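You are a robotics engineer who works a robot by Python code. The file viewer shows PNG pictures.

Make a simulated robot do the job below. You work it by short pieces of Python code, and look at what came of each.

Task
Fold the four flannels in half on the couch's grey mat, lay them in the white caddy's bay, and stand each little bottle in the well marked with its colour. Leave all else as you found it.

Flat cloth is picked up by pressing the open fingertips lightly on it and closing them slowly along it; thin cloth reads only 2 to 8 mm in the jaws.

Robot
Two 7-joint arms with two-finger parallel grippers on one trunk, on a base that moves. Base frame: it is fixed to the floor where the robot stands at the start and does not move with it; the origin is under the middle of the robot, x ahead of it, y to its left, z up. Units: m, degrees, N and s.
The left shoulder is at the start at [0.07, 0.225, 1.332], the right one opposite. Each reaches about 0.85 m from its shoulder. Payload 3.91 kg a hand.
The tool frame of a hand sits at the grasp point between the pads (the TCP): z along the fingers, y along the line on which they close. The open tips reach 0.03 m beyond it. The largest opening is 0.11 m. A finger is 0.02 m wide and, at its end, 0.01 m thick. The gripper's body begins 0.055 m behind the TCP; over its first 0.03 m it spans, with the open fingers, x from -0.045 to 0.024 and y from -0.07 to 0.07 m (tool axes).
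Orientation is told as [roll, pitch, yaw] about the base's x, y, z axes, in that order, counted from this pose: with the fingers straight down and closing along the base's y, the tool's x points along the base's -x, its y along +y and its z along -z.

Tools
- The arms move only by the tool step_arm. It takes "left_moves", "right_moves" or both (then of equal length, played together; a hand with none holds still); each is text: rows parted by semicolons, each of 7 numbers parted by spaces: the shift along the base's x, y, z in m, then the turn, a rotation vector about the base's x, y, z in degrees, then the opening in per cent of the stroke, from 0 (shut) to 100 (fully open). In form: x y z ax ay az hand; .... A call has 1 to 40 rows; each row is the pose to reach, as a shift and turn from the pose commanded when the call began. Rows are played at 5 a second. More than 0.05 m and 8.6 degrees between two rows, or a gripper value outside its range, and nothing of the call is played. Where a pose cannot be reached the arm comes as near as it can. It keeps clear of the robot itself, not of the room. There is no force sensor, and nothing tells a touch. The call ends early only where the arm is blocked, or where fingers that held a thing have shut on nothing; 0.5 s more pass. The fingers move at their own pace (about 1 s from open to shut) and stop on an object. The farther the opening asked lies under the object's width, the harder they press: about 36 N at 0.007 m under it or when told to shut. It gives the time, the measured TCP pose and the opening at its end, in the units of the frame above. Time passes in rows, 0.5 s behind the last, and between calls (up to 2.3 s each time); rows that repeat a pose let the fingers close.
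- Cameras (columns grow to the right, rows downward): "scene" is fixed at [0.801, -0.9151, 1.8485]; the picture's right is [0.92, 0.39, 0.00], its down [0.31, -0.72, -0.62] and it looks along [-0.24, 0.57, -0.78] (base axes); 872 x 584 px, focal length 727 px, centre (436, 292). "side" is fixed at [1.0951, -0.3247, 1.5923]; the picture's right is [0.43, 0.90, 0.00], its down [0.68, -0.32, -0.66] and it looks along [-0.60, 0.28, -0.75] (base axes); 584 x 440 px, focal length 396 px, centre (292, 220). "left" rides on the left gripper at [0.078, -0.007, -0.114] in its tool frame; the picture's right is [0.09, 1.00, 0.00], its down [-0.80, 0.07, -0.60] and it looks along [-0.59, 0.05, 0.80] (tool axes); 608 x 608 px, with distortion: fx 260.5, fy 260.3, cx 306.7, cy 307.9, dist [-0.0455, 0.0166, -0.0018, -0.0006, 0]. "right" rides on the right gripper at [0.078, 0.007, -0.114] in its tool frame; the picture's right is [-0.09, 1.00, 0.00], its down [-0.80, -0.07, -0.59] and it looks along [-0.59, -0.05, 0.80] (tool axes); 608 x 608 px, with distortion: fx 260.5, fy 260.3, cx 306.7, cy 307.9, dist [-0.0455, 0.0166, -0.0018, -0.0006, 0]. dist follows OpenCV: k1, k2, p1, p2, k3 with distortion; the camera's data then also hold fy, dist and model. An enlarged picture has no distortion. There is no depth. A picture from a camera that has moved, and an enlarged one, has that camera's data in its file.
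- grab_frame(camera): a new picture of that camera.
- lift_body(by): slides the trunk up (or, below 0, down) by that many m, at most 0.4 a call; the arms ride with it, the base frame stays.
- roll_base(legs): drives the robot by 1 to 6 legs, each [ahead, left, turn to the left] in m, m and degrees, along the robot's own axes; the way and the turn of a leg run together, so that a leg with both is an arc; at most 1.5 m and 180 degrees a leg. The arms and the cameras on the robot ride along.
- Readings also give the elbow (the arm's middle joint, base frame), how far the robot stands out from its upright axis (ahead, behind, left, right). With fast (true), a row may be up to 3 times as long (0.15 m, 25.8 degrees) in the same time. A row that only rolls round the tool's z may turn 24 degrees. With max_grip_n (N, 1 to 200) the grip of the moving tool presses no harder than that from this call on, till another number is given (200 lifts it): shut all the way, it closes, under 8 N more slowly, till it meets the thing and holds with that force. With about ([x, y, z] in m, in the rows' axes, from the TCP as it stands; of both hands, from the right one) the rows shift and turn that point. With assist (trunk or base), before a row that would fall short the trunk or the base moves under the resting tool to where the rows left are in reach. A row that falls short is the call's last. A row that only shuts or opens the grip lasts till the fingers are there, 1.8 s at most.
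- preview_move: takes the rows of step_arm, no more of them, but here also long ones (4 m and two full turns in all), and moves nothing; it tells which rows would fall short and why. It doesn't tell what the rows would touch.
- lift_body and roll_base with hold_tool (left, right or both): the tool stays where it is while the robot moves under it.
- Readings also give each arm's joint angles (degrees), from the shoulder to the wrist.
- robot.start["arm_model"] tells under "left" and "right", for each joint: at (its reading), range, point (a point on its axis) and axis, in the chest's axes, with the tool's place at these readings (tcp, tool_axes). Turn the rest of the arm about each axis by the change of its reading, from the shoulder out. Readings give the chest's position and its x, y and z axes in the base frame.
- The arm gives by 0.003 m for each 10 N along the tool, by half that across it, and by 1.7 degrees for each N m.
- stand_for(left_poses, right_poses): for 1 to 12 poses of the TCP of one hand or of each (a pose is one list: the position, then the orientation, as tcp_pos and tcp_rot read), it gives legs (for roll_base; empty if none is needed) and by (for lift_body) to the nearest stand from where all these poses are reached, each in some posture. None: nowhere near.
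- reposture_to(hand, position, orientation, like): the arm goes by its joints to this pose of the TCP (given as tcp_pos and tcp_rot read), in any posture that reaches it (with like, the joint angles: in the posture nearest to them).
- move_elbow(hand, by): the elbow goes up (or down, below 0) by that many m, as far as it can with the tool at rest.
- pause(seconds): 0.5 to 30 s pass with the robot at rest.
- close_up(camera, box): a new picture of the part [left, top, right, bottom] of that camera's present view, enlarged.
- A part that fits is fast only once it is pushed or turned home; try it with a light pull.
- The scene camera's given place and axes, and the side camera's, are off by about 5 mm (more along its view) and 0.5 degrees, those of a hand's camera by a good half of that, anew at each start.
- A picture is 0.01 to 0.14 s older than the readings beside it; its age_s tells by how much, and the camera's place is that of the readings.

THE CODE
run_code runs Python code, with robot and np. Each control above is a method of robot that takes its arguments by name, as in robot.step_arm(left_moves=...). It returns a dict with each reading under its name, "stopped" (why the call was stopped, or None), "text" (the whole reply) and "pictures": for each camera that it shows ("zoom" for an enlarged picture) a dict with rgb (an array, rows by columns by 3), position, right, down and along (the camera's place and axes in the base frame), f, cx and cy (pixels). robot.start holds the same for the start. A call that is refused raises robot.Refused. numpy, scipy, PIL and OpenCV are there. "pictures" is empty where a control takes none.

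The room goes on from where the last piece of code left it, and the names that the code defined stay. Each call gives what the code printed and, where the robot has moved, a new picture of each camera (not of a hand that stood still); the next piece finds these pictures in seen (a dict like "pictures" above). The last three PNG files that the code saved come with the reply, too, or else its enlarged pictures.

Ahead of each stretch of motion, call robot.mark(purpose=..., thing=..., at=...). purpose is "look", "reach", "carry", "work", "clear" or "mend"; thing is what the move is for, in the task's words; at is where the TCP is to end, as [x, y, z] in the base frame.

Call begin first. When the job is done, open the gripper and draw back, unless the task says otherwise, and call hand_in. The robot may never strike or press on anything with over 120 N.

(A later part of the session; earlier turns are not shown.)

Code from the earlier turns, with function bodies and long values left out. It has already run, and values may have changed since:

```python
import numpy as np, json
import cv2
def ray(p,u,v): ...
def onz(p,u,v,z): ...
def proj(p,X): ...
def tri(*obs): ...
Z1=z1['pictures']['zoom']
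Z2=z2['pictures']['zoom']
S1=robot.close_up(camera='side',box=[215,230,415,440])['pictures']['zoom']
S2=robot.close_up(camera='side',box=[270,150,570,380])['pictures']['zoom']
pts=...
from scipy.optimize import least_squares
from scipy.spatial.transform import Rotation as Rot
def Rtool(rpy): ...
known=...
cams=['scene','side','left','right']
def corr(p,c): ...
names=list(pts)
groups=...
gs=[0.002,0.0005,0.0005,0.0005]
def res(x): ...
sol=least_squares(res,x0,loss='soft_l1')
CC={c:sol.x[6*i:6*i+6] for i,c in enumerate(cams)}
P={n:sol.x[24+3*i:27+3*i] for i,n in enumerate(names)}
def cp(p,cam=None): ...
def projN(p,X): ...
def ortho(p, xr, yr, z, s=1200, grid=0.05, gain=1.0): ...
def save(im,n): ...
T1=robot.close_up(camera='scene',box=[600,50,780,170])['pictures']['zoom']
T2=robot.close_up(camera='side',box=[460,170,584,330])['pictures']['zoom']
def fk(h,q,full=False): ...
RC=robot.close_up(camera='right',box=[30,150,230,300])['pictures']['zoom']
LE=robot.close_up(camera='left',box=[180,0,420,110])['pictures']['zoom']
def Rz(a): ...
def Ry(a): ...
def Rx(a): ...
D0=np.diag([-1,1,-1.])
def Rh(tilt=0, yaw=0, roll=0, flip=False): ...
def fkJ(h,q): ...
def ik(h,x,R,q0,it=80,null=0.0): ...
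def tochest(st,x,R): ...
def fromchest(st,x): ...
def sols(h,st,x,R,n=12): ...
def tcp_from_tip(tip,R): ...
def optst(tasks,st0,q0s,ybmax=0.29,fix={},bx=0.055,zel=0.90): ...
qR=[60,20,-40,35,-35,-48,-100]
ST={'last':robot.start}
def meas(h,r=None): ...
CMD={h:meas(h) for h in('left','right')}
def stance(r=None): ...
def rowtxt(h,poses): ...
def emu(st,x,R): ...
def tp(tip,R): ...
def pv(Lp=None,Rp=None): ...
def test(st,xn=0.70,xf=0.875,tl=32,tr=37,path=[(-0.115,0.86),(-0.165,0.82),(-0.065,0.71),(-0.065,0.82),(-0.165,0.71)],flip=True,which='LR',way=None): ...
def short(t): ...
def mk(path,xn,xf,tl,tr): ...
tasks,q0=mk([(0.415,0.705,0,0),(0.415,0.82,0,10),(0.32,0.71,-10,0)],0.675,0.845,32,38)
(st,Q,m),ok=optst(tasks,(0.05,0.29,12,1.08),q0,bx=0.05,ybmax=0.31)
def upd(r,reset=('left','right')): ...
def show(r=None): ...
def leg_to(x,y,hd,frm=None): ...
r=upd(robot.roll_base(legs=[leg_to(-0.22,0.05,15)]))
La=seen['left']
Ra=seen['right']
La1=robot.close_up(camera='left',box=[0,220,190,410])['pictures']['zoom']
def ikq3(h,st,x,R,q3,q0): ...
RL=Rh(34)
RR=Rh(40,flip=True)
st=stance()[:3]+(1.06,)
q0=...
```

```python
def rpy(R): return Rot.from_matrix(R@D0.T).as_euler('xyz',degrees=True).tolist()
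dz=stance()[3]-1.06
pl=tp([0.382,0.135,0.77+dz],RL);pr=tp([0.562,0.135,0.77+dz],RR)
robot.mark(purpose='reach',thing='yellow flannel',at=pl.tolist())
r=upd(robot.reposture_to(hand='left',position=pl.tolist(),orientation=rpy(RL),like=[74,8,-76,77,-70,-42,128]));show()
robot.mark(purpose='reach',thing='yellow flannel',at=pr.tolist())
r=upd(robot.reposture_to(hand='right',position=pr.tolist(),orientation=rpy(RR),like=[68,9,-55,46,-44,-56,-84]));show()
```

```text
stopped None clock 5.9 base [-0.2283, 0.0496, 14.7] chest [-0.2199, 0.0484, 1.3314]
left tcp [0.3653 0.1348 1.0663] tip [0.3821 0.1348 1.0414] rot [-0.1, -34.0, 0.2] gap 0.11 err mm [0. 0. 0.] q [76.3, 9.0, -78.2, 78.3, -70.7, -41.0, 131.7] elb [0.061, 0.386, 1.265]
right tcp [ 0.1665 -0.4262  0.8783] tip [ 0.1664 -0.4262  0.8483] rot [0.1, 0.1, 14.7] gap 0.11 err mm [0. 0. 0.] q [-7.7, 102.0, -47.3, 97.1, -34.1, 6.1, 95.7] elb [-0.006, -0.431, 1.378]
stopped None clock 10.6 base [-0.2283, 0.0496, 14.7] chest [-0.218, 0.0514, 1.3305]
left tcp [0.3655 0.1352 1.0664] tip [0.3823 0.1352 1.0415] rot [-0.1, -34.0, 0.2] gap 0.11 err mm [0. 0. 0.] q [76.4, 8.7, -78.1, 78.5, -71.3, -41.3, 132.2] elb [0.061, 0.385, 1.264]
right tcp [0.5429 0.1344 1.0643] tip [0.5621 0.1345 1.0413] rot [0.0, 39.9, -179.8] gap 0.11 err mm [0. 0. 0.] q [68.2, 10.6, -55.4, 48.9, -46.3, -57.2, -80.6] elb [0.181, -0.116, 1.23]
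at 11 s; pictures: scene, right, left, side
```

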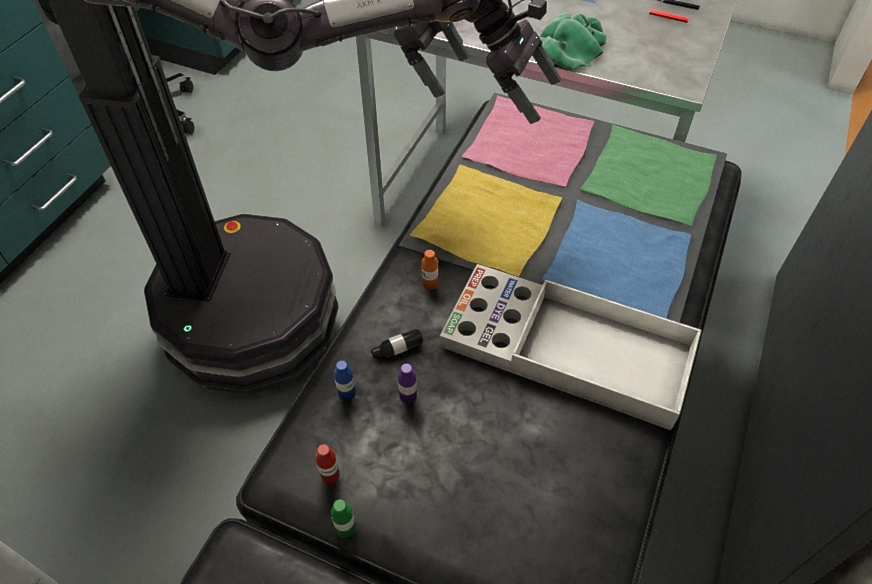

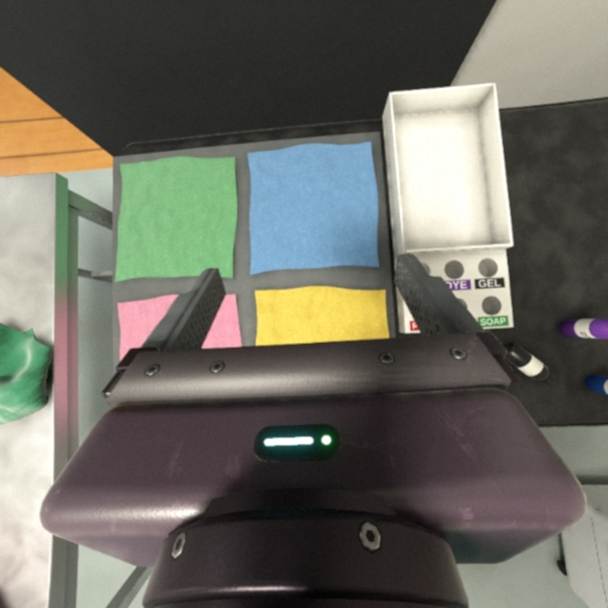

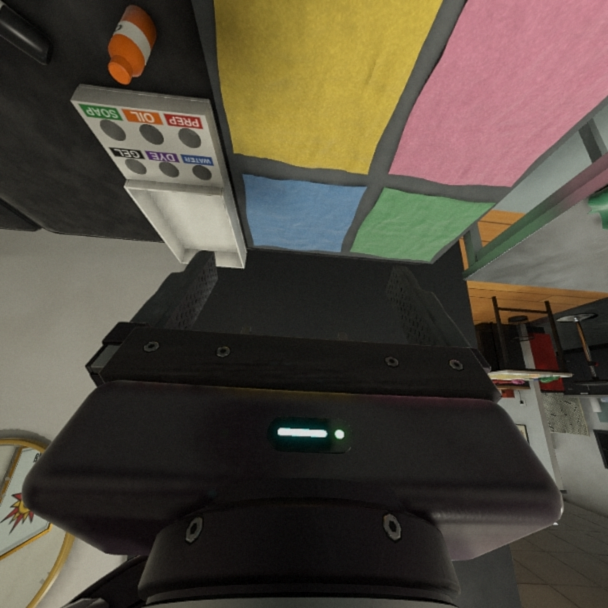

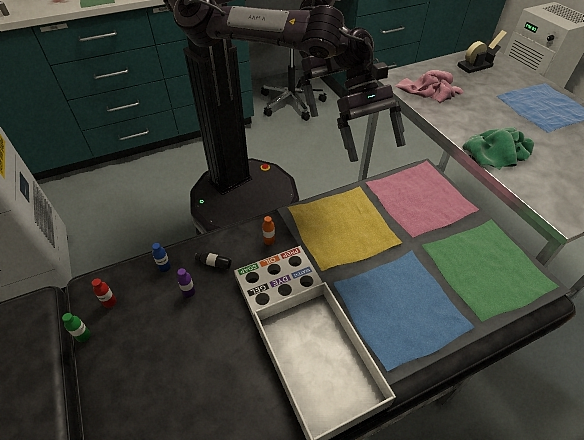

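```python
def zoom(cam,box):
    p=robot.close_up(camera=cam,box=box)['pictures']['zoom'];p['cam']=cam;return p
Lb=seen['left'];Lb['cam']='left';Rb=seen['right'];Rb['cam']='right'
Rb1=zoom('right',[370,170,550,350]);Rb2=zoom('right',[105,90,395,380]);Lb1=zoom('left',[60,0,280,220])
Bz=zoom('scene',[320,300,470,400])
save(Rb1['rgb'],'a.png');save(Rb2['rgb'],'b.png');save(Lb1['rgb'],'c.png')
a=seen['scene']['rgb'].astype(float);b=robot.grab_frame(camera='scene')['pictures']['scene']['rgb'].astype(float)
print(np.abs(cv2.blur(a-b,(5,5)))[320:370,360:440].max())
```

```text
2.64
at 11 s; pictures: a.png, b.png, c.png
```

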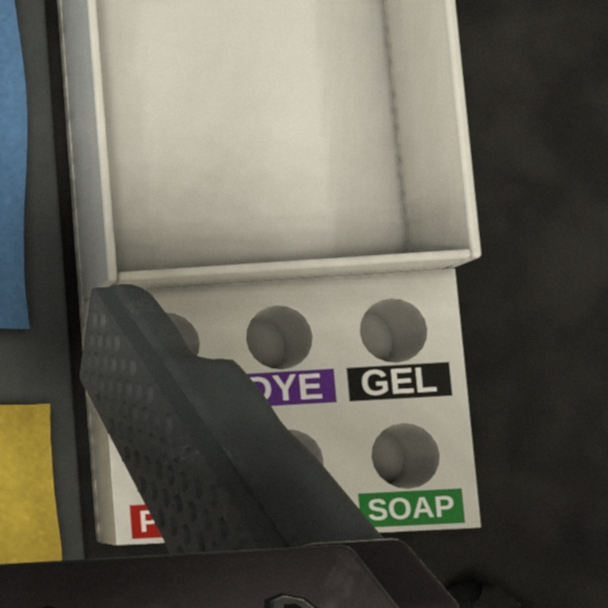

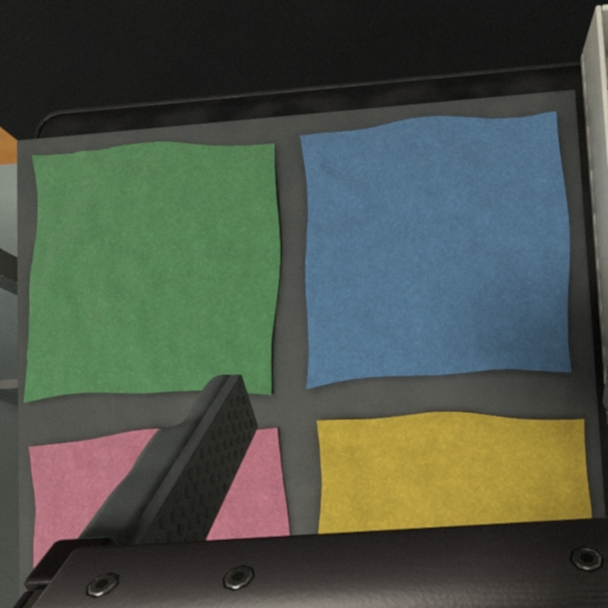

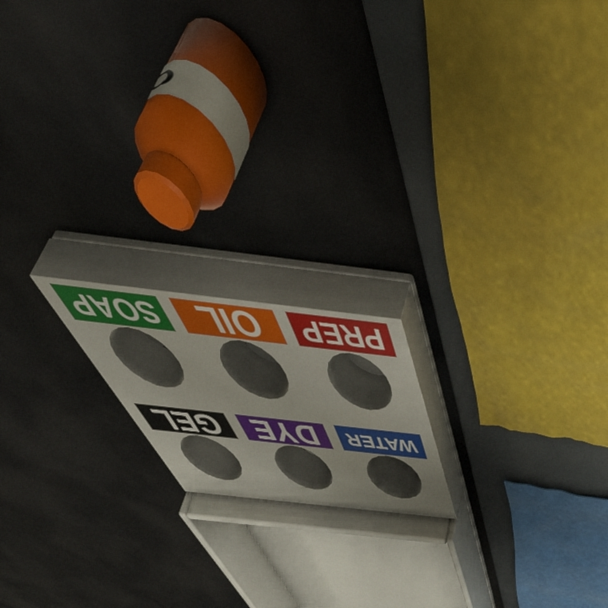

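```python
def add(n,*o): pts.setdefault(n,[]).extend(o)
pts['cad nn']=pts['cad nn'][:3]
add('wSOAP',(Rb1,405.5,456),(Lb1,147,356.5),(La1,83.5,350));add('wGEL',(Rb1,393.5,330),(Lb1,211,457),(La1,115,432))
add('wDYE',(Rb1,279,337),(Lb1,303.5,467.5),(La1,232,456));add('wOIL',(Lb1,254,369),(La1,211,377.5));add('wPREP',(Lb1,360,381));add('wWATER',(Lb1,393.5,477))
add('cad nn',(Rb1,481,527),(Lb1,30,275));add('orange',(Lb1,164,200),(La1,147,303))
add('Y nn',(La1,501,100));add('Y fn',(Rb1,50,404),(Rb2,584,419),(Lb1,479,425));add('Y fp',(Rb2,317,420),(Lb,367,174))
add('B nn',(Rb1,29,329),(Rb2,571,372),(Lb1,505,481));add('B np',(Rb2,307,388),(Lb,367,186));add('B fp',(Rb2,300,135));add('B fn',(Rb2,556,111),(S2,231,423),(S1,445,295))
add('G nn',(Rb2,271,394),(Lb,384,187));add('G np',(Rb2,24,402),(Lb,495,203));add('G fp',(Rb2,32,155));add('G fn',(Rb2,274,143))
add('P fn',(Rb2,277,428),(Lb,389,174));add('P fp',(Rb2,29,446),(Lb,511,187))
add('mat nn',(La1,435,54),(LE,221,183),(Z2,38,388));add('mat fn',(Rb2,574,91))
del pts['mat fn']
add('mat fp',(T1,615,502),(T2,548,335),(Rb2,17,140))
add('bay nn',(Rb1,481,259),(La1,34,481),(Lb1,180,514))
add('bay fp',(Rb,389,92));add('bay fn',(Rb,495,84),(Z1,754,503))
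add('purple',(Rb,608,330)); pts['purple'].pop()
def runBA():
    global names,groups,sol,CC,P
    names=list(pts)
    groups=[[n for n in names if n[0] in 'YPGB' and n[1]==' '],[n for n in names if n[0]=='w' or n.startswith('cad')],['orange','black','blue','purple','red','green'],['bay np','bay nn','bay fp','bay fn'],['mat nn','mat fp']]
    gs[:]=[0.001,0.0003,0.0005,0.0005,0.0005]
    x0=np.concatenate([CC[c] for c in cams]+[tri(*[(cp(p),u,v) for p,u,v in pts[n]])[0] for n in names])
    sol=least_squares(res,x0,loss='soft_l1')
    CC={c:sol.x[6*i:6*i+6] for i,c in enumerate(cams)}
    for c in cams: print(c,CC[c][:3],np.degrees(CC[c][3:]))
    P={n:sol.x[24+3*i:27+3*i] for i,n in enumerate(names)}
    for n in names: print(n,P[n],[round(float(np.linalg.norm(proj(cp(p),P[n])-[u,v])),1) for p,u,v in pts[n]])
    for p,u,v,X in known: print(proj(cp(p),X)-[u,v])
    cov=np.linalg.inv(sol.jac.T@sol.jac); print(np.sqrt(np.diag(cov))[24:36])
runBA()
```

```text
scene [-0.0008  0.004  -0.0003] [-0.2816 -0.1929  0.073 ]
side [-0.0004 -0.0003  0.0105] [ 0.1607 -0.0724 -0.0091]
left [ 0.0004  0.0002 -0.004 ] [-0.1564  0.1433 -0.0157]
right [-0.0002 -0.0003 -0.0032] [ 0.006  -0.103  -0.5446]
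Y nn [0.3347 0.022  0.7078] [0.3, 0.0, 1.4, 0.8]
Y np [0.3505 0.2673 0.7081] [1.6, 2.2, 0.6]
Y fp [0.6011 0.2533 0.7091] [1.7, 0.3, 0.6, 0.9]
Y fn [0.5861 0.0038 0.709 ] [1.2, 0.2, 0.4, 0.3, 1.6]
P nn [0.3475 0.2926 0.7085] [3.1, 2.3, 1.7]
P np [0.3427 0.5405 0.7085] [0.3, 0.6]
P fp [0.5943 0.5391 0.7084] [0.5, 1.0, 0.2, 0.7]
P fn [0.5968 0.2925 0.7085] [1.3, 1.4, 0.7, 0.8, 0.5]
G nn [0.6297 0.2965 0.7087] [0.7, 1.3, 0.4, 0.6]
G np [0.639  0.5438 0.7085] [1.1, 0.9, 0.8, 0.6]
G fp [0.8898 0.5319 0.7086] [0.3, 0.7, 0.3]
G fn [0.8796 0.2832 0.7081] [1.2, 0.8, 0.9]
B nn [0.6309 0.0126 0.7088] [0.6, 0.7, 1.1, 0.5, 0.2, 0.7]
B np [0.6328 0.2614 0.7085] [0.2, 0.6, 0.2, 0.4]
B fp [0.8838 0.2565 0.7085] [0.4, 0.3, 0.6]
wPREP [ 0.5434 -0.0545  0.735 ] [0.2, 0.3, 0.3, 0.3]
wOIL [ 0.543  -0.1146  0.735 ] [0.3, 0.5, 2.4, 0.2, 0.4]
wSOAP [ 0.5425 -0.1744  0.735 ] [0.5, 0.6, 0.1, 0.8, 0.7, 0.6, 0.4]
wWATER [ 0.6116 -0.0553  0.735 ] [0.3, 0.4, 0.5, 0.6]
wDYE [ 0.6112 -0.1149  0.7351] [0.1, 0.5, 0.8, 0.7, 0.4, 0.2]
wGEL [ 0.6106 -0.175   0.735 ] [0.4, 0.9, 0.7, 1.1, 0.6, 0.5]
cad nn [ 0.503  -0.2088  0.7351] [0.8, 0.6, 0.5, 0.1, 0.4]
cad np [ 0.5041 -0.0191  0.735 ] [1.4, 1.7, 1.0]
bay np [ 0.6441 -0.0223  0.7544] [0.5, 1.0]
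bay nn [ 0.6432 -0.2085  0.7547] [1.1, 1.9, 3.3, 0.3, 0.6]
bay fp [ 0.9427 -0.0241  0.7545] [0.5, 0.4, 1.5]
bay floor np [ 0.65   -0.0267  0.7082] [0.1, 0.3]
orange [ 0.4261 -0.0788  0.7938] [0.9, 0.1, 0.4, 0.2, 0.3]
black [ 0.3923 -0.2866  0.7935] [0.1, 0.4, 0.5]
blue [ 0.3878 -0.3684  0.7937] [0.7, 1.1]
purple [ 0.4924 -0.3311  0.7938] [0.2, 0.3]
red [ 0.4345 -0.5187  0.7937] [0.1, 0.1]
green [ 0.5003 -0.5888  0.7937] [0.2, 0.3]
B fn [0.8825 0.0095 0.7093] [1.6, 0.7, 1.2]
mat nn [ 0.3249 -0.0093  0.7009] [0.2, 0.3, 1.0]
mat fp [0.9122 0.5545 0.7011] [0.8, 1.1, 0.6]
bay fn [ 0.9411 -0.2093  0.7545] [1.0, 0.3]
[-5.2207 -1.0294]
[-4.3734  1.1048]
[3.6907 1.4233]
[-0.2479  0.9998]
[0.0009 0.0009 0.0012 0.0013 0.0023 0.0016 0.0014 0.0018 0.0015 0.001
 0.001  0.0014]
at 11 s; pictures: none, as the robot has not moved
```

```python
robot.mark(purpose='reach',thing='yellow flannel',at=tp([0.382,0.135,0.77],RL).tolist())
r=upd(robot.lift_body(by=1.06-stance()[3]));show()
```

```text
stopped None clock 14.3 base [-0.2283, 0.0496, 14.7] chest [-0.2196, 0.0512, 1.0608]
left tcp [0.3652 0.1347 0.7971] tip [0.382  0.1347 0.7722] rot [-0.1, -34.0, 0.2] gap 0.11 err mm [0. 0. 0.] q [76.6, 8.6, -78.3, 78.2, -71.1, -41.1, 132.1] elb [0.062, 0.384, 0.995]
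right tcp [0.5421 0.1346 0.795 ] tip [0.5614 0.1346 0.772 ] rot [0.0, 40.0, -179.9] gap 0.11 err mm [0. 0. 0.] q [67.9, 10.4, -54.8, 48.8, -45.7, -57.5, -81.6] elb [0.181, -0.115, 0.96]
at 14 s; pictures: scene, right, left, side
```

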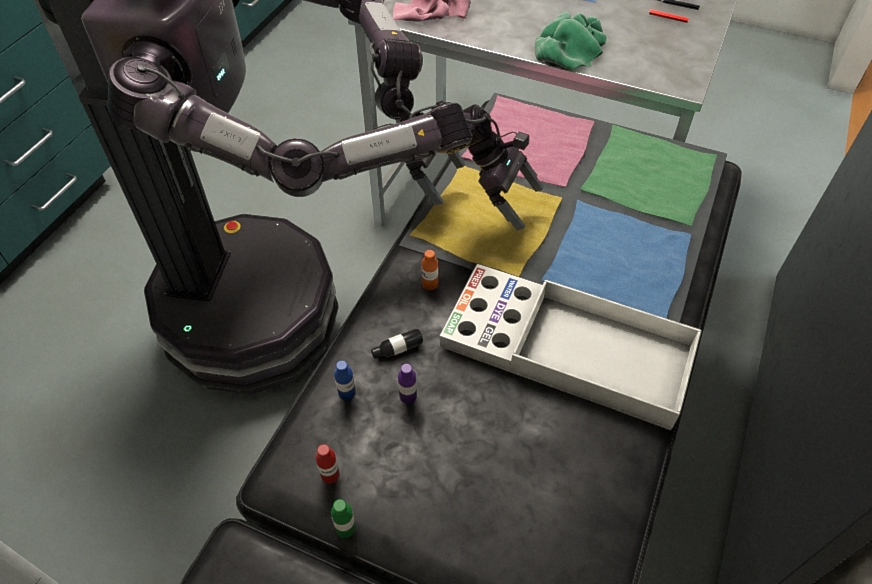

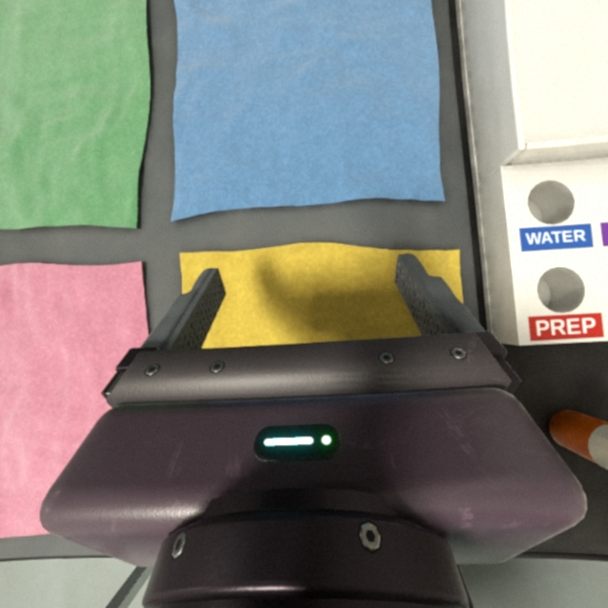

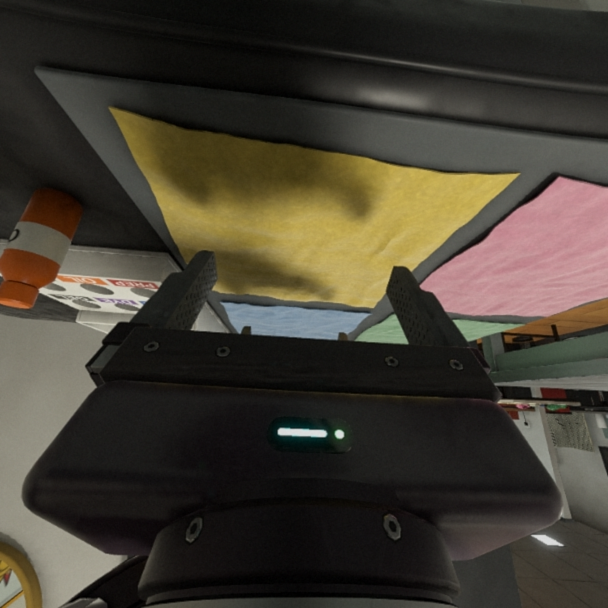

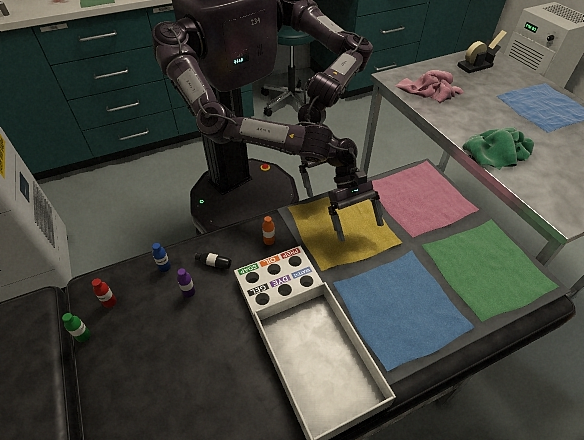

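```python
Lc=seen['left'];Lc['cam']='left';Rc_=seen['right'];Rc_['cam']='right'
add('Y nn',(Lc,108.5,107));add('Y np',(Lc,521,174));add('mat nn',(Lc,34,67));add('P nn',(Lc,557,177))
add('Y fp',(Rc_,180,253));add('Y fn',(Rc_,459,249.5));add('B nn',(Rc_,444.5,201));add('B np',(Rc_,171,221));add('P fn',(Rc_,141.5,262));add('G nn',(Rc_,137,228))
add('wWATER',(Rc_,551,202));add('wPREP',(Rc_,561.5,289.5))
runBA()
def hp(h,x,y,z,g,roll=0,tilt=None,yaw=0):
    t=tilt if tilt is not None else TILT[h]
    R=Rh(t,flip=(h=='right'),roll=roll,yaw=yaw);return (tp([x,y,z],R),R,g)
TILT={'left':34,'right':40}
path=[(0.135,0.706,0,0),(0.155,0.77,0,5),(0.175,0.825,0,12),(0.13,0.80,0,5),(0.07,0.712,-8,0),(0.06,0.77,-8,0)]
print(pv([hp('left',0.382,y,z,0.02,rl) for y,z,rl,rr in path],[hp('right',0.562,y,z,0.02,rr) for y,z,rl,rr in path]))
Lc1=zoom('left',[20,40,260,280])
```

```text
scene [-0.0009  0.0049 -0.0028] [-0.2674 -0.1776  0.0571]
side [-0.0001 -0.0003  0.0083] [ 0.1301 -0.0607 -0.0275]
left [ 0.001   0.0007 -0.0036] [-0.0414  0.1627  0.0022]
right [-0.0005 -0.0006 -0.0033] [-0.0018 -0.1735 -0.5624]
Y nn [0.3347 0.0224 0.7067] [0.2, 0.1, 1.0, 0.8, 0.6]
Y np [0.3494 0.2707 0.7055] [2.2, 1.8, 0.7, 1.0]
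Y fp [0.6016 0.2547 0.7076] [1.8, 0.4, 0.6, 1.0, 0.0]
Y fn [0.5866 0.0045 0.7075] [1.2, 0.1, 0.5, 0.1, 1.9, 0.8]
P nn [0.3472 0.294  0.707 ] [3.2, 2.3, 1.5, 0.4]
P np [0.3424 0.5429 0.707 ] [0.3, 0.6]
P fp [0.5947 0.5416 0.707 ] [0.5, 1.0, 0.2, 0.4]
P fn [0.5969 0.2938 0.7069] [1.6, 1.5, 0.6, 0.4, 0.6, 1.0]
G nn [0.63   0.2979 0.707 ] [1.0, 1.4, 0.1, 0.6, 0.9]
G np [0.6395 0.5464 0.7071] [1.1, 0.9, 0.8, 0.9]
G fp [0.8912 0.5345 0.7071] [0.2, 0.8, 0.4]
G fn [0.8809 0.2848 0.7066] [1.1, 0.8, 0.8]
B nn [0.6314 0.0132 0.7073] [0.8, 0.7, 1.0, 0.4, 0.2, 0.7, 0.4]
B np [0.6333 0.263  0.707 ] [0.2, 0.6, 0.4, 0.4, 0.4]
B fp [0.8851 0.258  0.707 ] [0.3, 0.3, 0.6]
wPREP [ 0.5439 -0.0541  0.7337] [0.1, 0.4, 0.1, 0.3, 0.5]
wOIL [ 0.5434 -0.1144  0.7337] [0.3, 0.5, 2.6, 0.1, 0.4]
wSOAP [ 0.5429 -0.1742  0.7337] [0.5, 0.7, 0.2, 0.8, 0.7, 0.5, 0.4]
wWATER [ 0.6122 -0.0547  0.7337] [0.3, 0.5, 0.4, 0.8, 0.5]
wDYE [ 0.6118 -0.1146  0.7337] [0.0, 0.5, 0.8, 0.7, 0.4, 0.3]
wGEL [ 0.6112 -0.1748  0.7337] [0.4, 1.0, 0.9, 1.1, 0.6, 0.5]
cad nn [ 0.5034 -0.2088  0.7338] [0.9, 0.5, 0.4, 0.1, 0.4]
cad np [ 0.5044 -0.0184  0.7337] [1.5, 1.7, 1.0]
bay np [ 0.6447 -0.0216  0.7531] [0.5, 1.0]
bay nn [ 0.6438 -0.2083  0.7533] [1.2, 1.8, 3.3, 0.5, 0.6]
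bay fp [ 0.9442 -0.0234  0.7531] [0.5, 0.4, 1.4]
bay floor np [ 0.6506 -0.0261  0.707 ] [0.1, 0.3]
orange [ 0.4263 -0.0784  0.7929] [1.0, 0.1, 0.2, 0.3, 0.3]
black [ 0.3924 -0.2869  0.7927] [0.2, 0.4, 0.3]
blue [ 0.3879 -0.3689  0.7928] [0.7, 1.1]
purple [ 0.4927 -0.3315  0.7928] [0.1, 0.2]
red [ 0.4348 -0.5196  0.7928] [0.1, 0.1]
green [ 0.5007 -0.5898  0.7928] [0.2, 0.3]
B fn [0.8838 0.0103 0.7078] [1.7, 0.7, 1.2]
mat nn [ 0.3247 -0.0088  0.7   ] [0.5, 0.6, 1.3, 0.3]
mat fp [0.9135 0.5567 0.7001] [0.6, 1.2, 0.6]
bay fn [ 0.9425 -0.2091  0.7532] [1.1, 0.3]
[-5.9797 -1.9598]
[-5.3364  0.759 ]
[2.6146 0.4916]
[-1.7998  0.3117]
[0.0007 0.0008 0.0009 0.0011 0.0015 0.0013 0.0012 0.0014 0.0013 0.0008
 0.0008 0.0011]
every row is in reach
at 14 s; pictures: scene, side, 088_zoom.png
```

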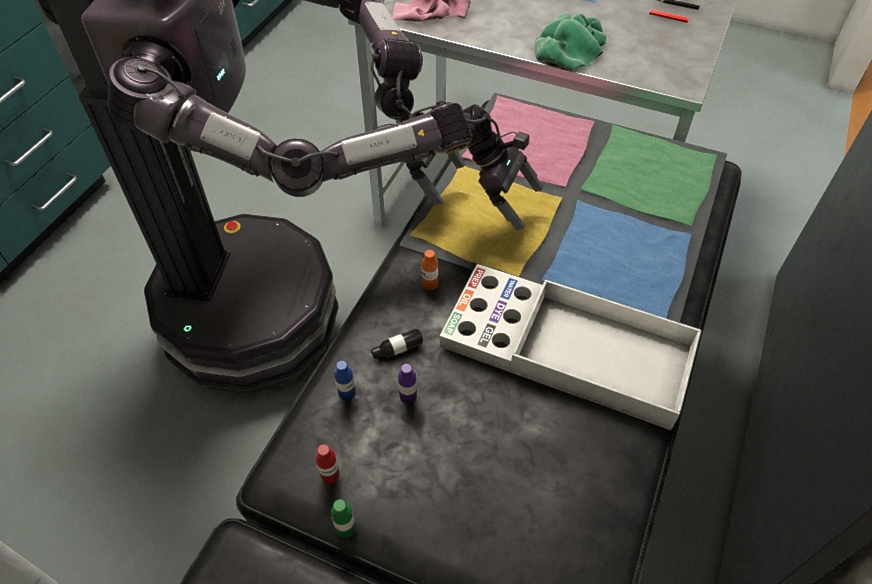

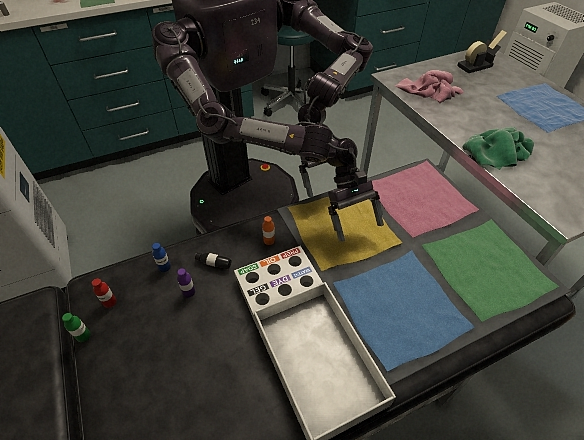

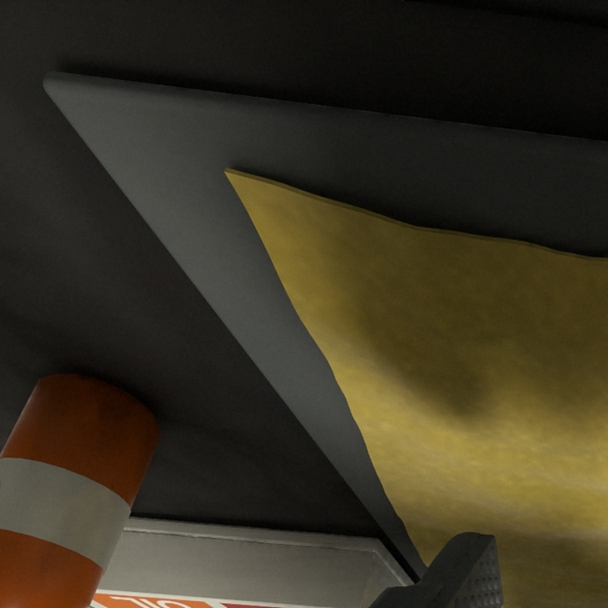

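```python
from scipy.spatial.transform import Slerp
GAP={'left':0.11,'right':0.11}
def seg(a,b,n,ease=False):
    s=Slerp([0,1],Rot.from_matrix([a[1],b[1]]));out=[]
    for i in range(1,n+1):
        t=i/n
        if ease: t=1-(1-t)**1.7
        out.append((a[0]+(b[0]-a[0])*t,s(t).as_matrix(),a[2]+(b[2]-a[2])*t))
    return out
def cur(h): return (CMD[h][0],CMD[h][1],GAP[h])
def chain(h,keys):
    out=[];a=cur(h)
    for k in keys:
        out+=seg(a,k[0],k[1],len(k)>2 and k[2]);a=k[0]
    return out
def play(L=None,R=None,check=True,**kw):
    if L: kw['left_moves']=rowtxt('left',L)
    if R: kw['right_moves']=rowtxt('right',R)
    if check:
        t=robot.preview_move(**{k:v for k,v in kw.items() if k.endswith('moves')})['text']
        if 'fall short' in t:
            print('NOT PLAYED:',t);raise RuntimeError('preview')
    r=robot.step_arm(**kw);ST['last']=r
    for h,rows in(('left',L),('right',R)):
        if rows:
            CMD[h]=(rows[-1][0],rows[-1][1]);GAP[h]=rows[-1][2]
    show(r)
    if r['stopped']: print('!!!',r['text']);upd(r);raise RuntimeError('stopped')
    return r
gl=hp('left',0.383,0.1445,0.708,0.045,yaw=-4);gr=hp('right',0.572,0.130,0.709,0.045,yaw=-4)
robot.mark(purpose='reach',thing='yellow flannel',at=gl[0].tolist())
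up=lambda k,d:(k[0]+[0,0,d],k[1],k[2])
r=play(chain('left',[(up(gl,0.018),4),(gl,4,True)]),chain('right',[(up(gr,0.018),4),(gr,4,True)]))
z=zoom('left',[200,160,420,380]);z=zoom('right',[200,160,420,380])
```

```text
stopped None clock 16.2 base [-0.2283, 0.0496, 14.7] chest [-0.2209, 0.0513, 1.0611]
left tcp [0.3659 0.1464 0.7345] tip [0.3827 0.1452 0.7097] rot [0.2, -34.2, -4.3] gap 0.0445 err mm [-0.4  0.7  1.6] q [71.5, 12.3, -83.5, 77.6, -57.4, -39.8, 119.5] elb [0.048, 0.4, 0.969]
right tcp [0.5532 0.1317 0.7339] tip [0.5725 0.1304 0.711 ] rot [-0.3, 40.2, 175.8] gap 0.0446 err mm [0.4 0.4 1.9] q [66.6, 6.0, -61.2, 37.3, -34.0, -52.0, -84.1] elb [0.173, -0.092, 0.951]
at 16 s; pictures: scene, right, left, side, 092_zoom.png, 093_zoom.png
```

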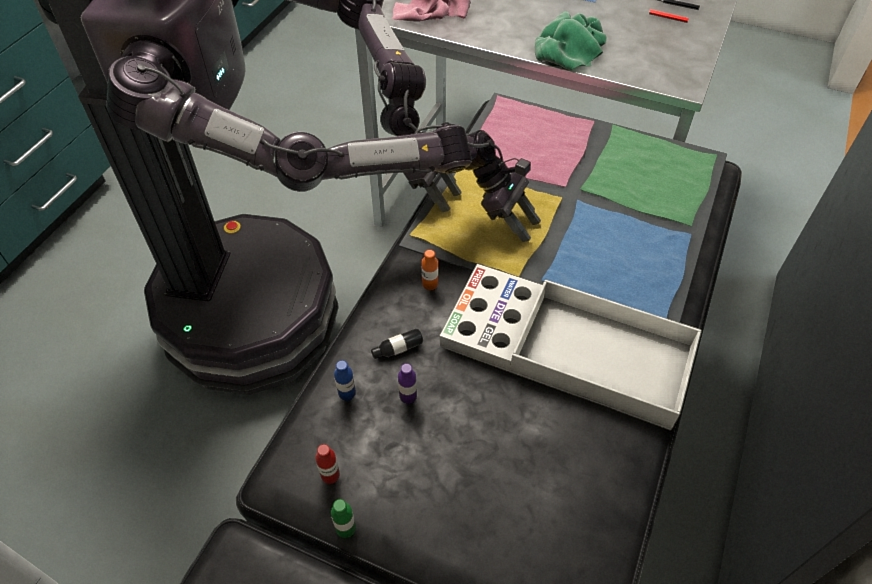

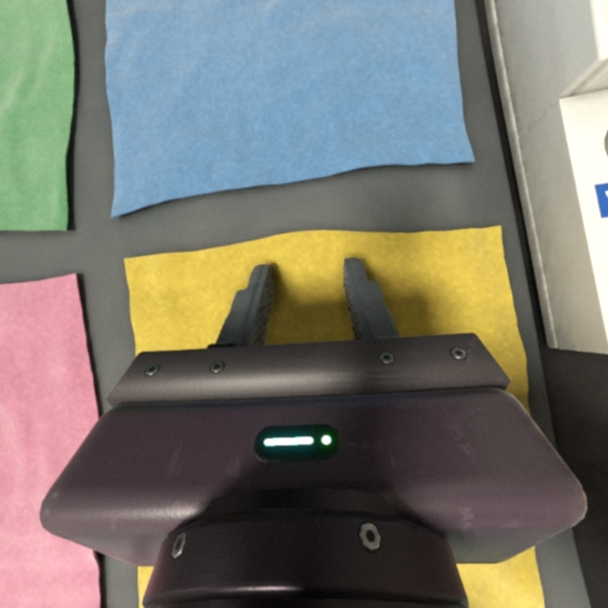

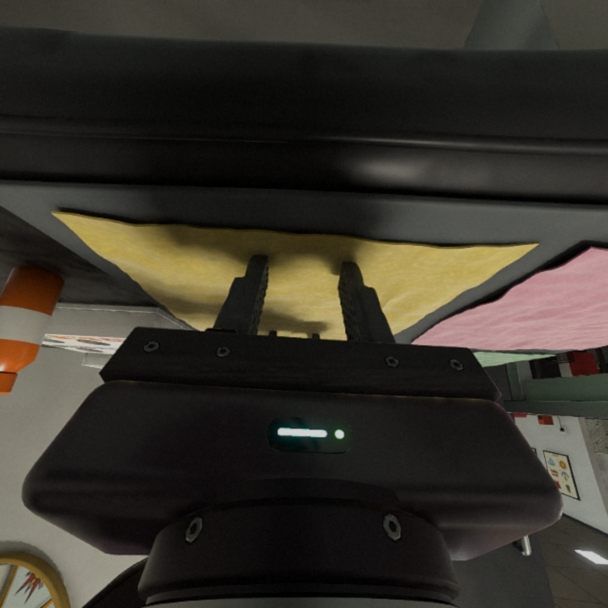

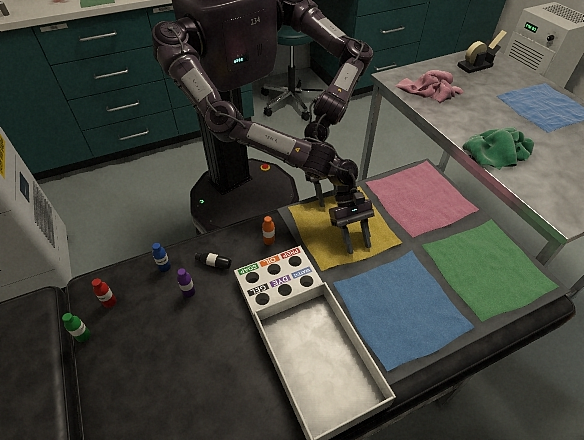

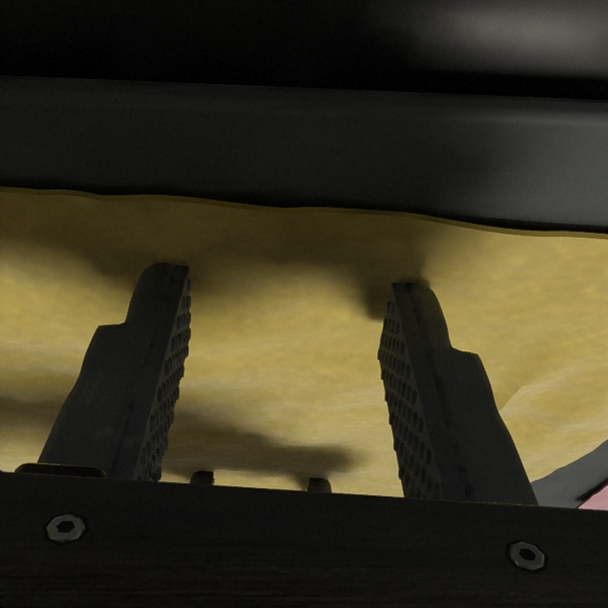

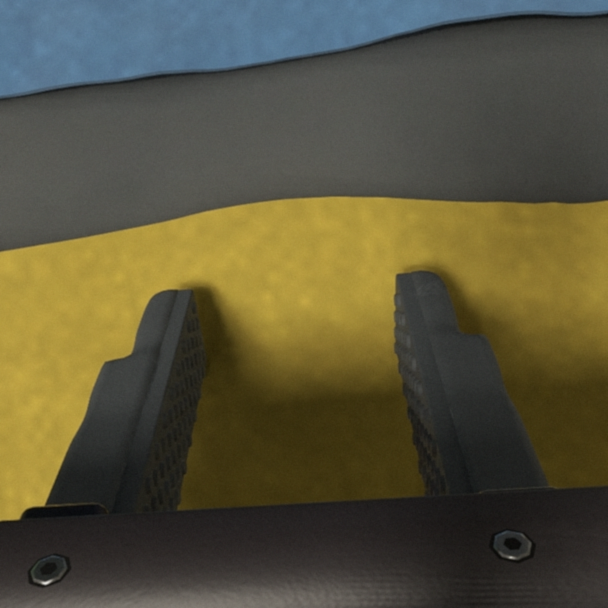

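```python
robot.mark(purpose='work',thing='yellow flannel',at=gl[0].tolist())
gs_=[0.040,0.035,0.030,0.025,0.020,0.015,0.010,0.0]
r=play([(gl[0],gl[1],g) for g in gs_],[(gr[0],gr[1],g) for g in gs_])
z=zoom('left',[200,160,420,380]);z=zoom('right',[200,160,420,380]);z=zoom('side',[270,170,420,280])
```

```text
stopped None clock 24.2 base [-0.2283, 0.0496, 14.7] chest [-0.221, 0.051, 1.0609]
left tcp [0.3655 0.1454 0.7345] tip [0.3824 0.1441 0.7097] rot [-0.4, -34.4, -3.8] gap 0.0025 err mm [-0.8 -0.3  1.6] q [71.2, 12.5, -83.3, 77.9, -57.0, -39.9, 119.5] elb [0.047, 0.401, 0.968]
right tcp [0.5532 0.1324 0.734 ] tip [0.5725 0.131  0.7111] rot [0.0, 40.1, 175.7] gap 0.0023 err mm [0.4 1.1 2. ] q [66.9, 5.5, -61.2, 36.5, -34.0, -52.2, -84.2] elb [0.173, -0.09, 0.9519]
at 24 s; pictures: scene, right, left, side, 097_zoom.png, 098_zoom.png, 099_zoom.png
```

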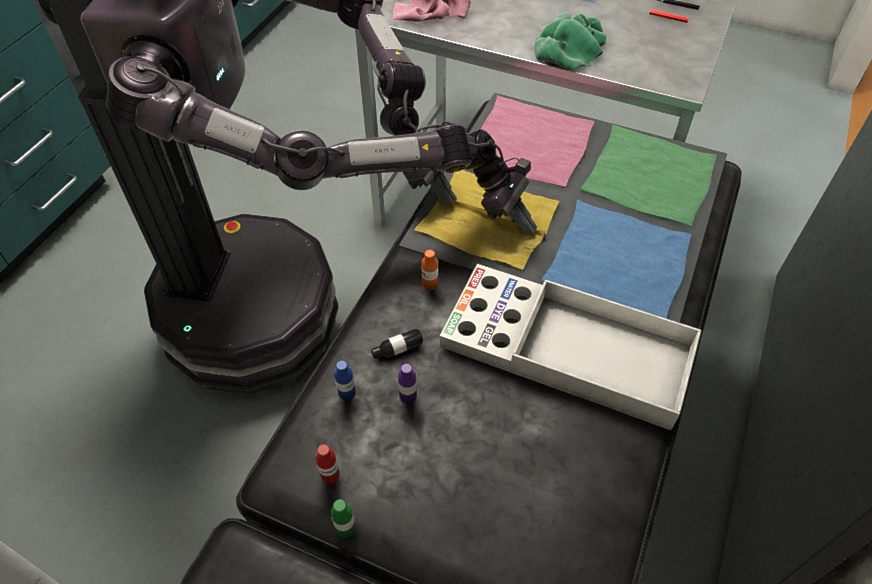

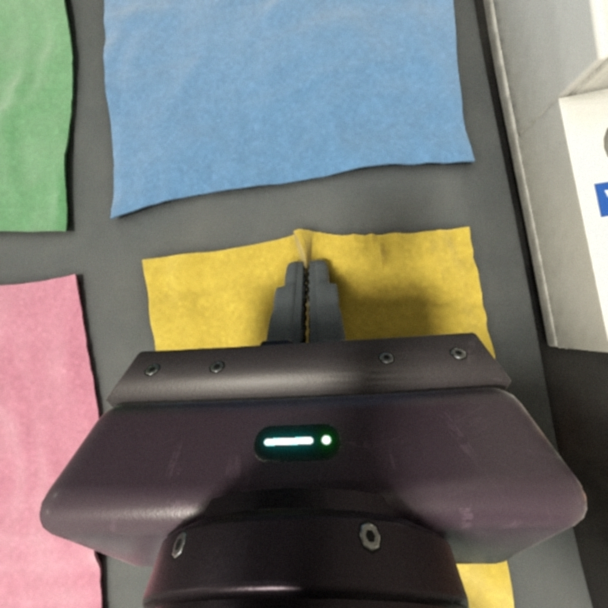

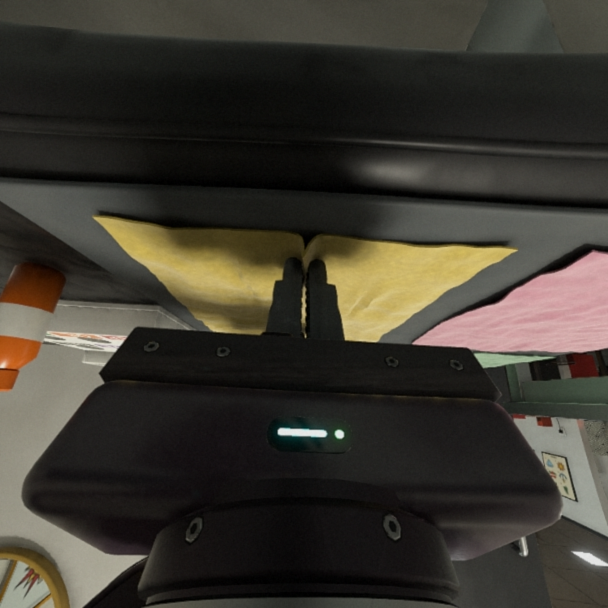

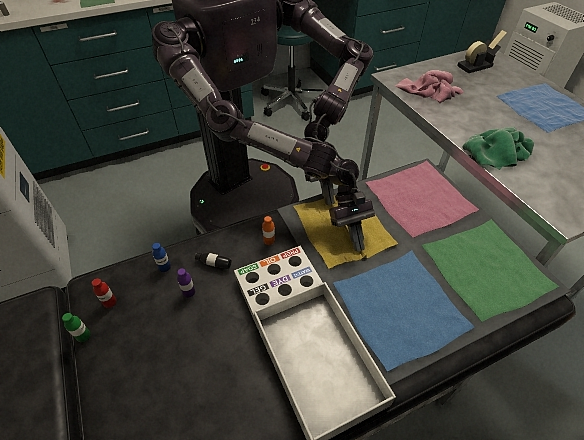

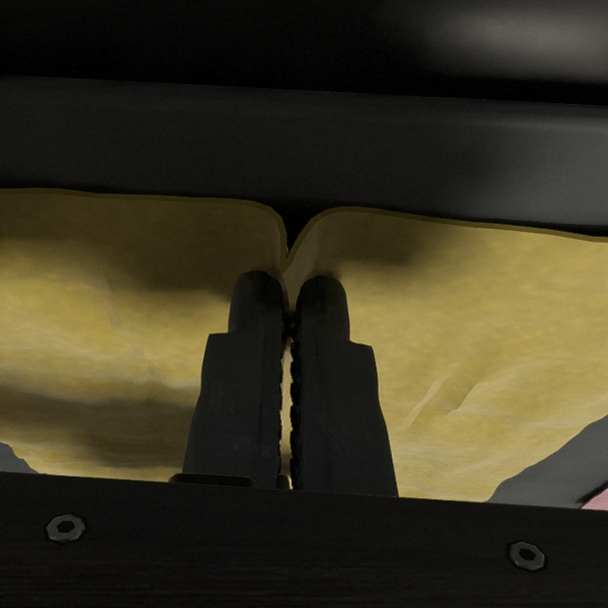

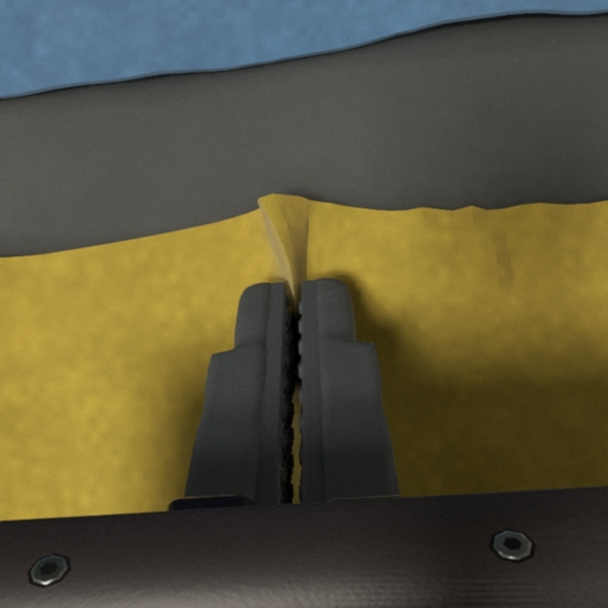

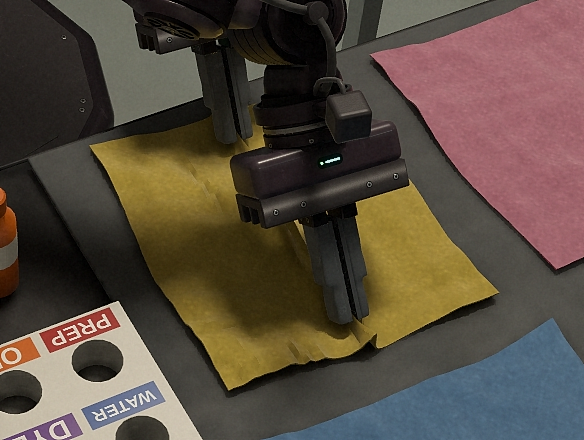

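```python
def sp(cam): 
    p=seen[cam];p['cam']=cam;return cp(p)
print([onz(sp('right'),*uv,0.707) for uv in [(142,259),(470,227)]],[onz(sp('left'),*uv,0.707) for uv in [(93,216),(518,249)]])
robot.mark(purpose='work',thing='yellow flannel',at=hp('left',0.383,0.175,0.822,0)[0].tolist())
L=chain('left',[(hp('left',0.383,0.150,0.745,0,yaw=-3),3),(hp('left',0.383,0.165,0.795,0,yaw=-1),3),(hp('left',0.383,0.178,0.826,0),3)])
R=chain('right',[(hp('right',0.572,0.139,0.746,0,yaw=-3,roll=2),3),(hp('right',0.571,0.160,0.796,0,yaw=-1,roll=7),3),(hp('right',0.571,0.178,0.827,0,roll=11),3)])
r=play(L,R)
z=zoom('side',[270,150,420,280]);z=zoom('scene',[400,130,600,280])
```

```text
[array([0.6003, 0.2426, 0.707 ]), array([0.5885, 0.0238, 0.707 ])] [array([0.3385, 0.0388, 0.707 ]), array([0.3493, 0.257 , 0.707 ])]
stopped None clock 26.6 base [-0.2283, 0.0496, 14.7] chest [-0.2192, 0.0514, 1.0599]
left tcp [0.3661 0.1791 0.8498] tip [0.3828 0.1791 0.8249] rot [0.0, -33.8, 0.1] gap 0.0025 err mm [-0.1  1.1 -1.1] q [82.8, 14.7, -76.3, 82.6, -77.0, -34.5, 134.2] elb [0.055, 0.416, 1.028]
right tcp [0.5523 0.174  0.8484] tip [0.5716 0.1783 0.8258] rot [-14.2, 39.1, 170.7] gap 0.0023 err mm [ 0.6  0.4 -1.2] q [71.8, 6.8, -48.8, 45.2, -46.3, -53.3, -79.0] elb [0.184, -0.097, 0.979]
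at 27 s; pictures: scene, right, left, side, 103_zoom.png, 104_zoom.png
```

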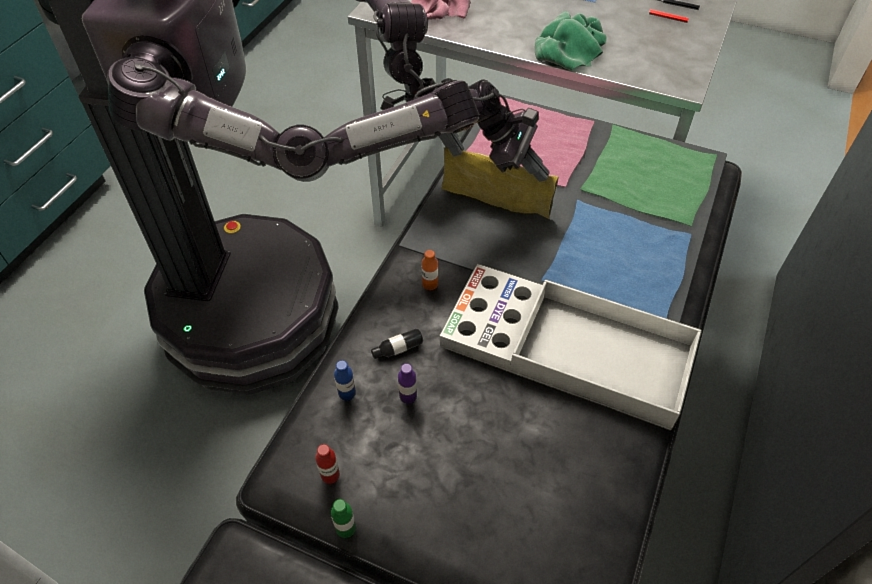

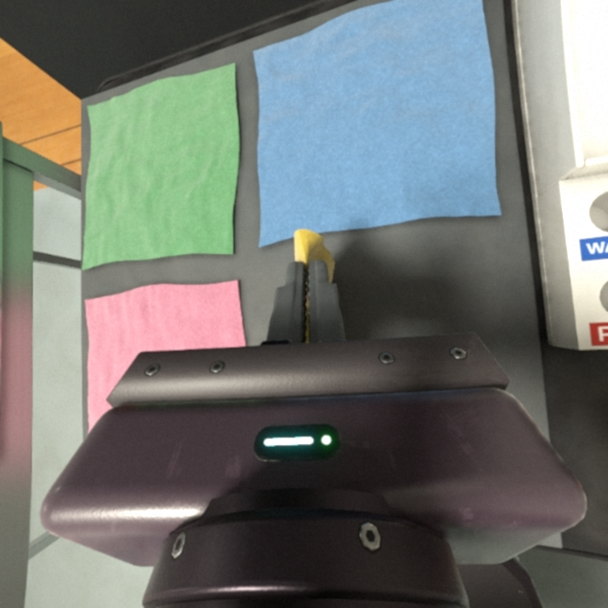

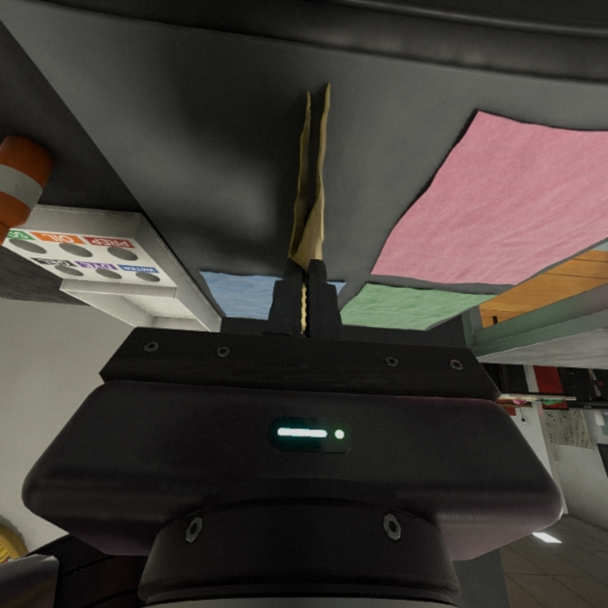

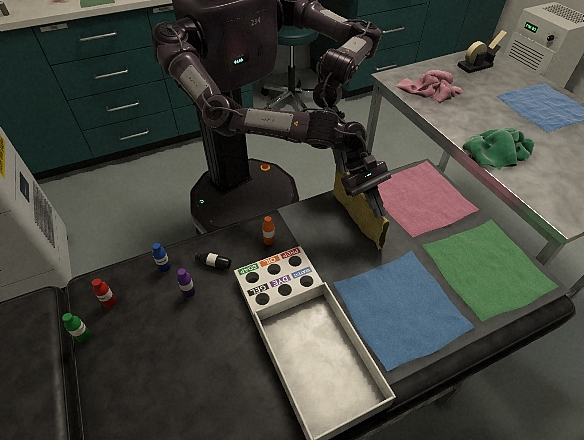

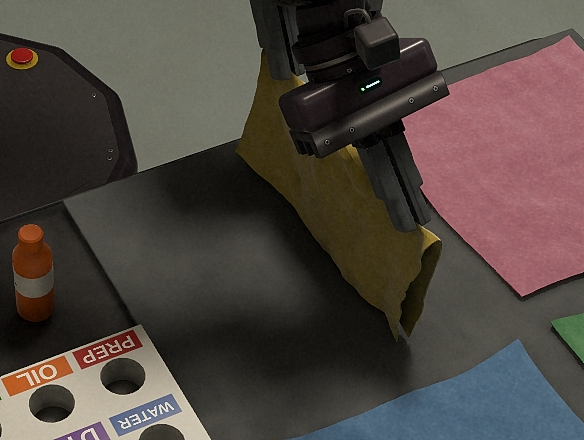

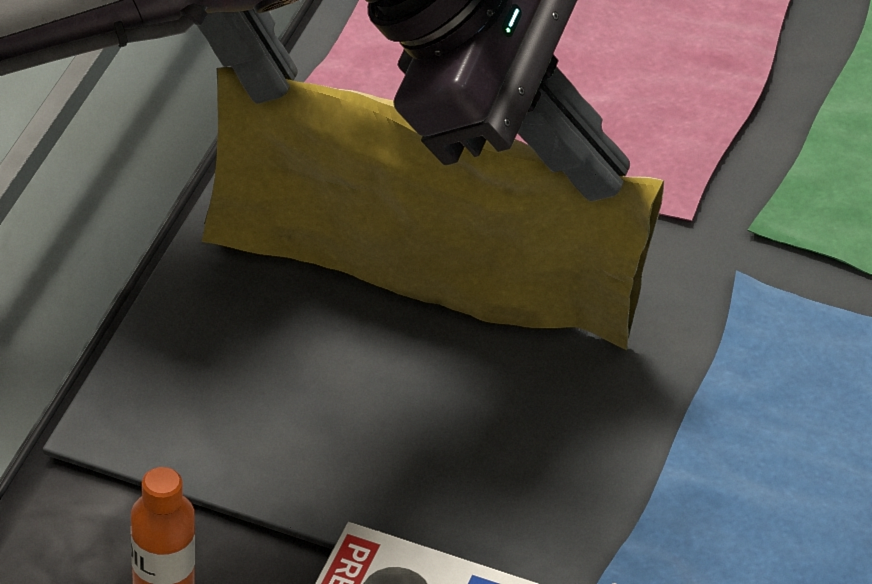

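```python
DR=[(0.004,0.113),(0.012,0.106),(0.024,0.098),(0.038,0.087),(0.053,0.073),(0.068,0.059),(0.083,0.044),(0.096,0.031),(0.107,0.020),(0.114,0.014),(0.117,0.012)]
def drape(xl,xr,y0,z0,sgn=-1,rl=(0,0),rr=(11,8),DR=DR):
    n=len(DR);L=[];R=[]
    for i,(d,h) in enumerate(DR):
        t=(i+1)/n
        L.append(hp('left',xl,y0+sgn*d,z0+h,0,roll=rl[0]+(rl[1]-rl[0])*t));R.append(hp('right',xr,y0+sgn*d,z0+h+0.001,0,roll=rr[0]+(rr[1]-rr[0])*t))
    return L,R
L,R=drape(0.383,0.571,0.178,0.704)
robot.mark(purpose='work',thing='yellow flannel',at=L[-1][0].tolist())
r=play(L,R)
z=zoom('side',[270,170,420,280]);z=zoom('scene',[390,150,590,290])
```

```text
stopped None clock 30.4 base [-0.2283, 0.0496, 14.7] chest [-0.2195, 0.0504, 1.06]
left tcp [0.3662 0.0606 0.7399] tip [0.3829 0.0607 0.715 ] rot [0.1, -33.8, 0.0] gap 0.0025 err mm [-0.  -0.4 -1. ] q [73.6, -3.6, -85.3, 66.3, -62.1, -42.9, 130.6] elb [0.073, 0.321, 0.978]
right tcp [0.5522 0.0584 0.7384] tip [0.5714 0.0616 0.7156] rot [-10.6, 39.3, 173.1] gap 0.0023 err mm [ 0.5  0.6 -1.4] q [59.9, 23.7, -55.6, 57.5, -39.8, -44.7, -80.9] elb [0.167, -0.189, 0.929]
at 30 s; pictures: scene, right, left, side, 108_zoom.png, 109_zoom.png
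```

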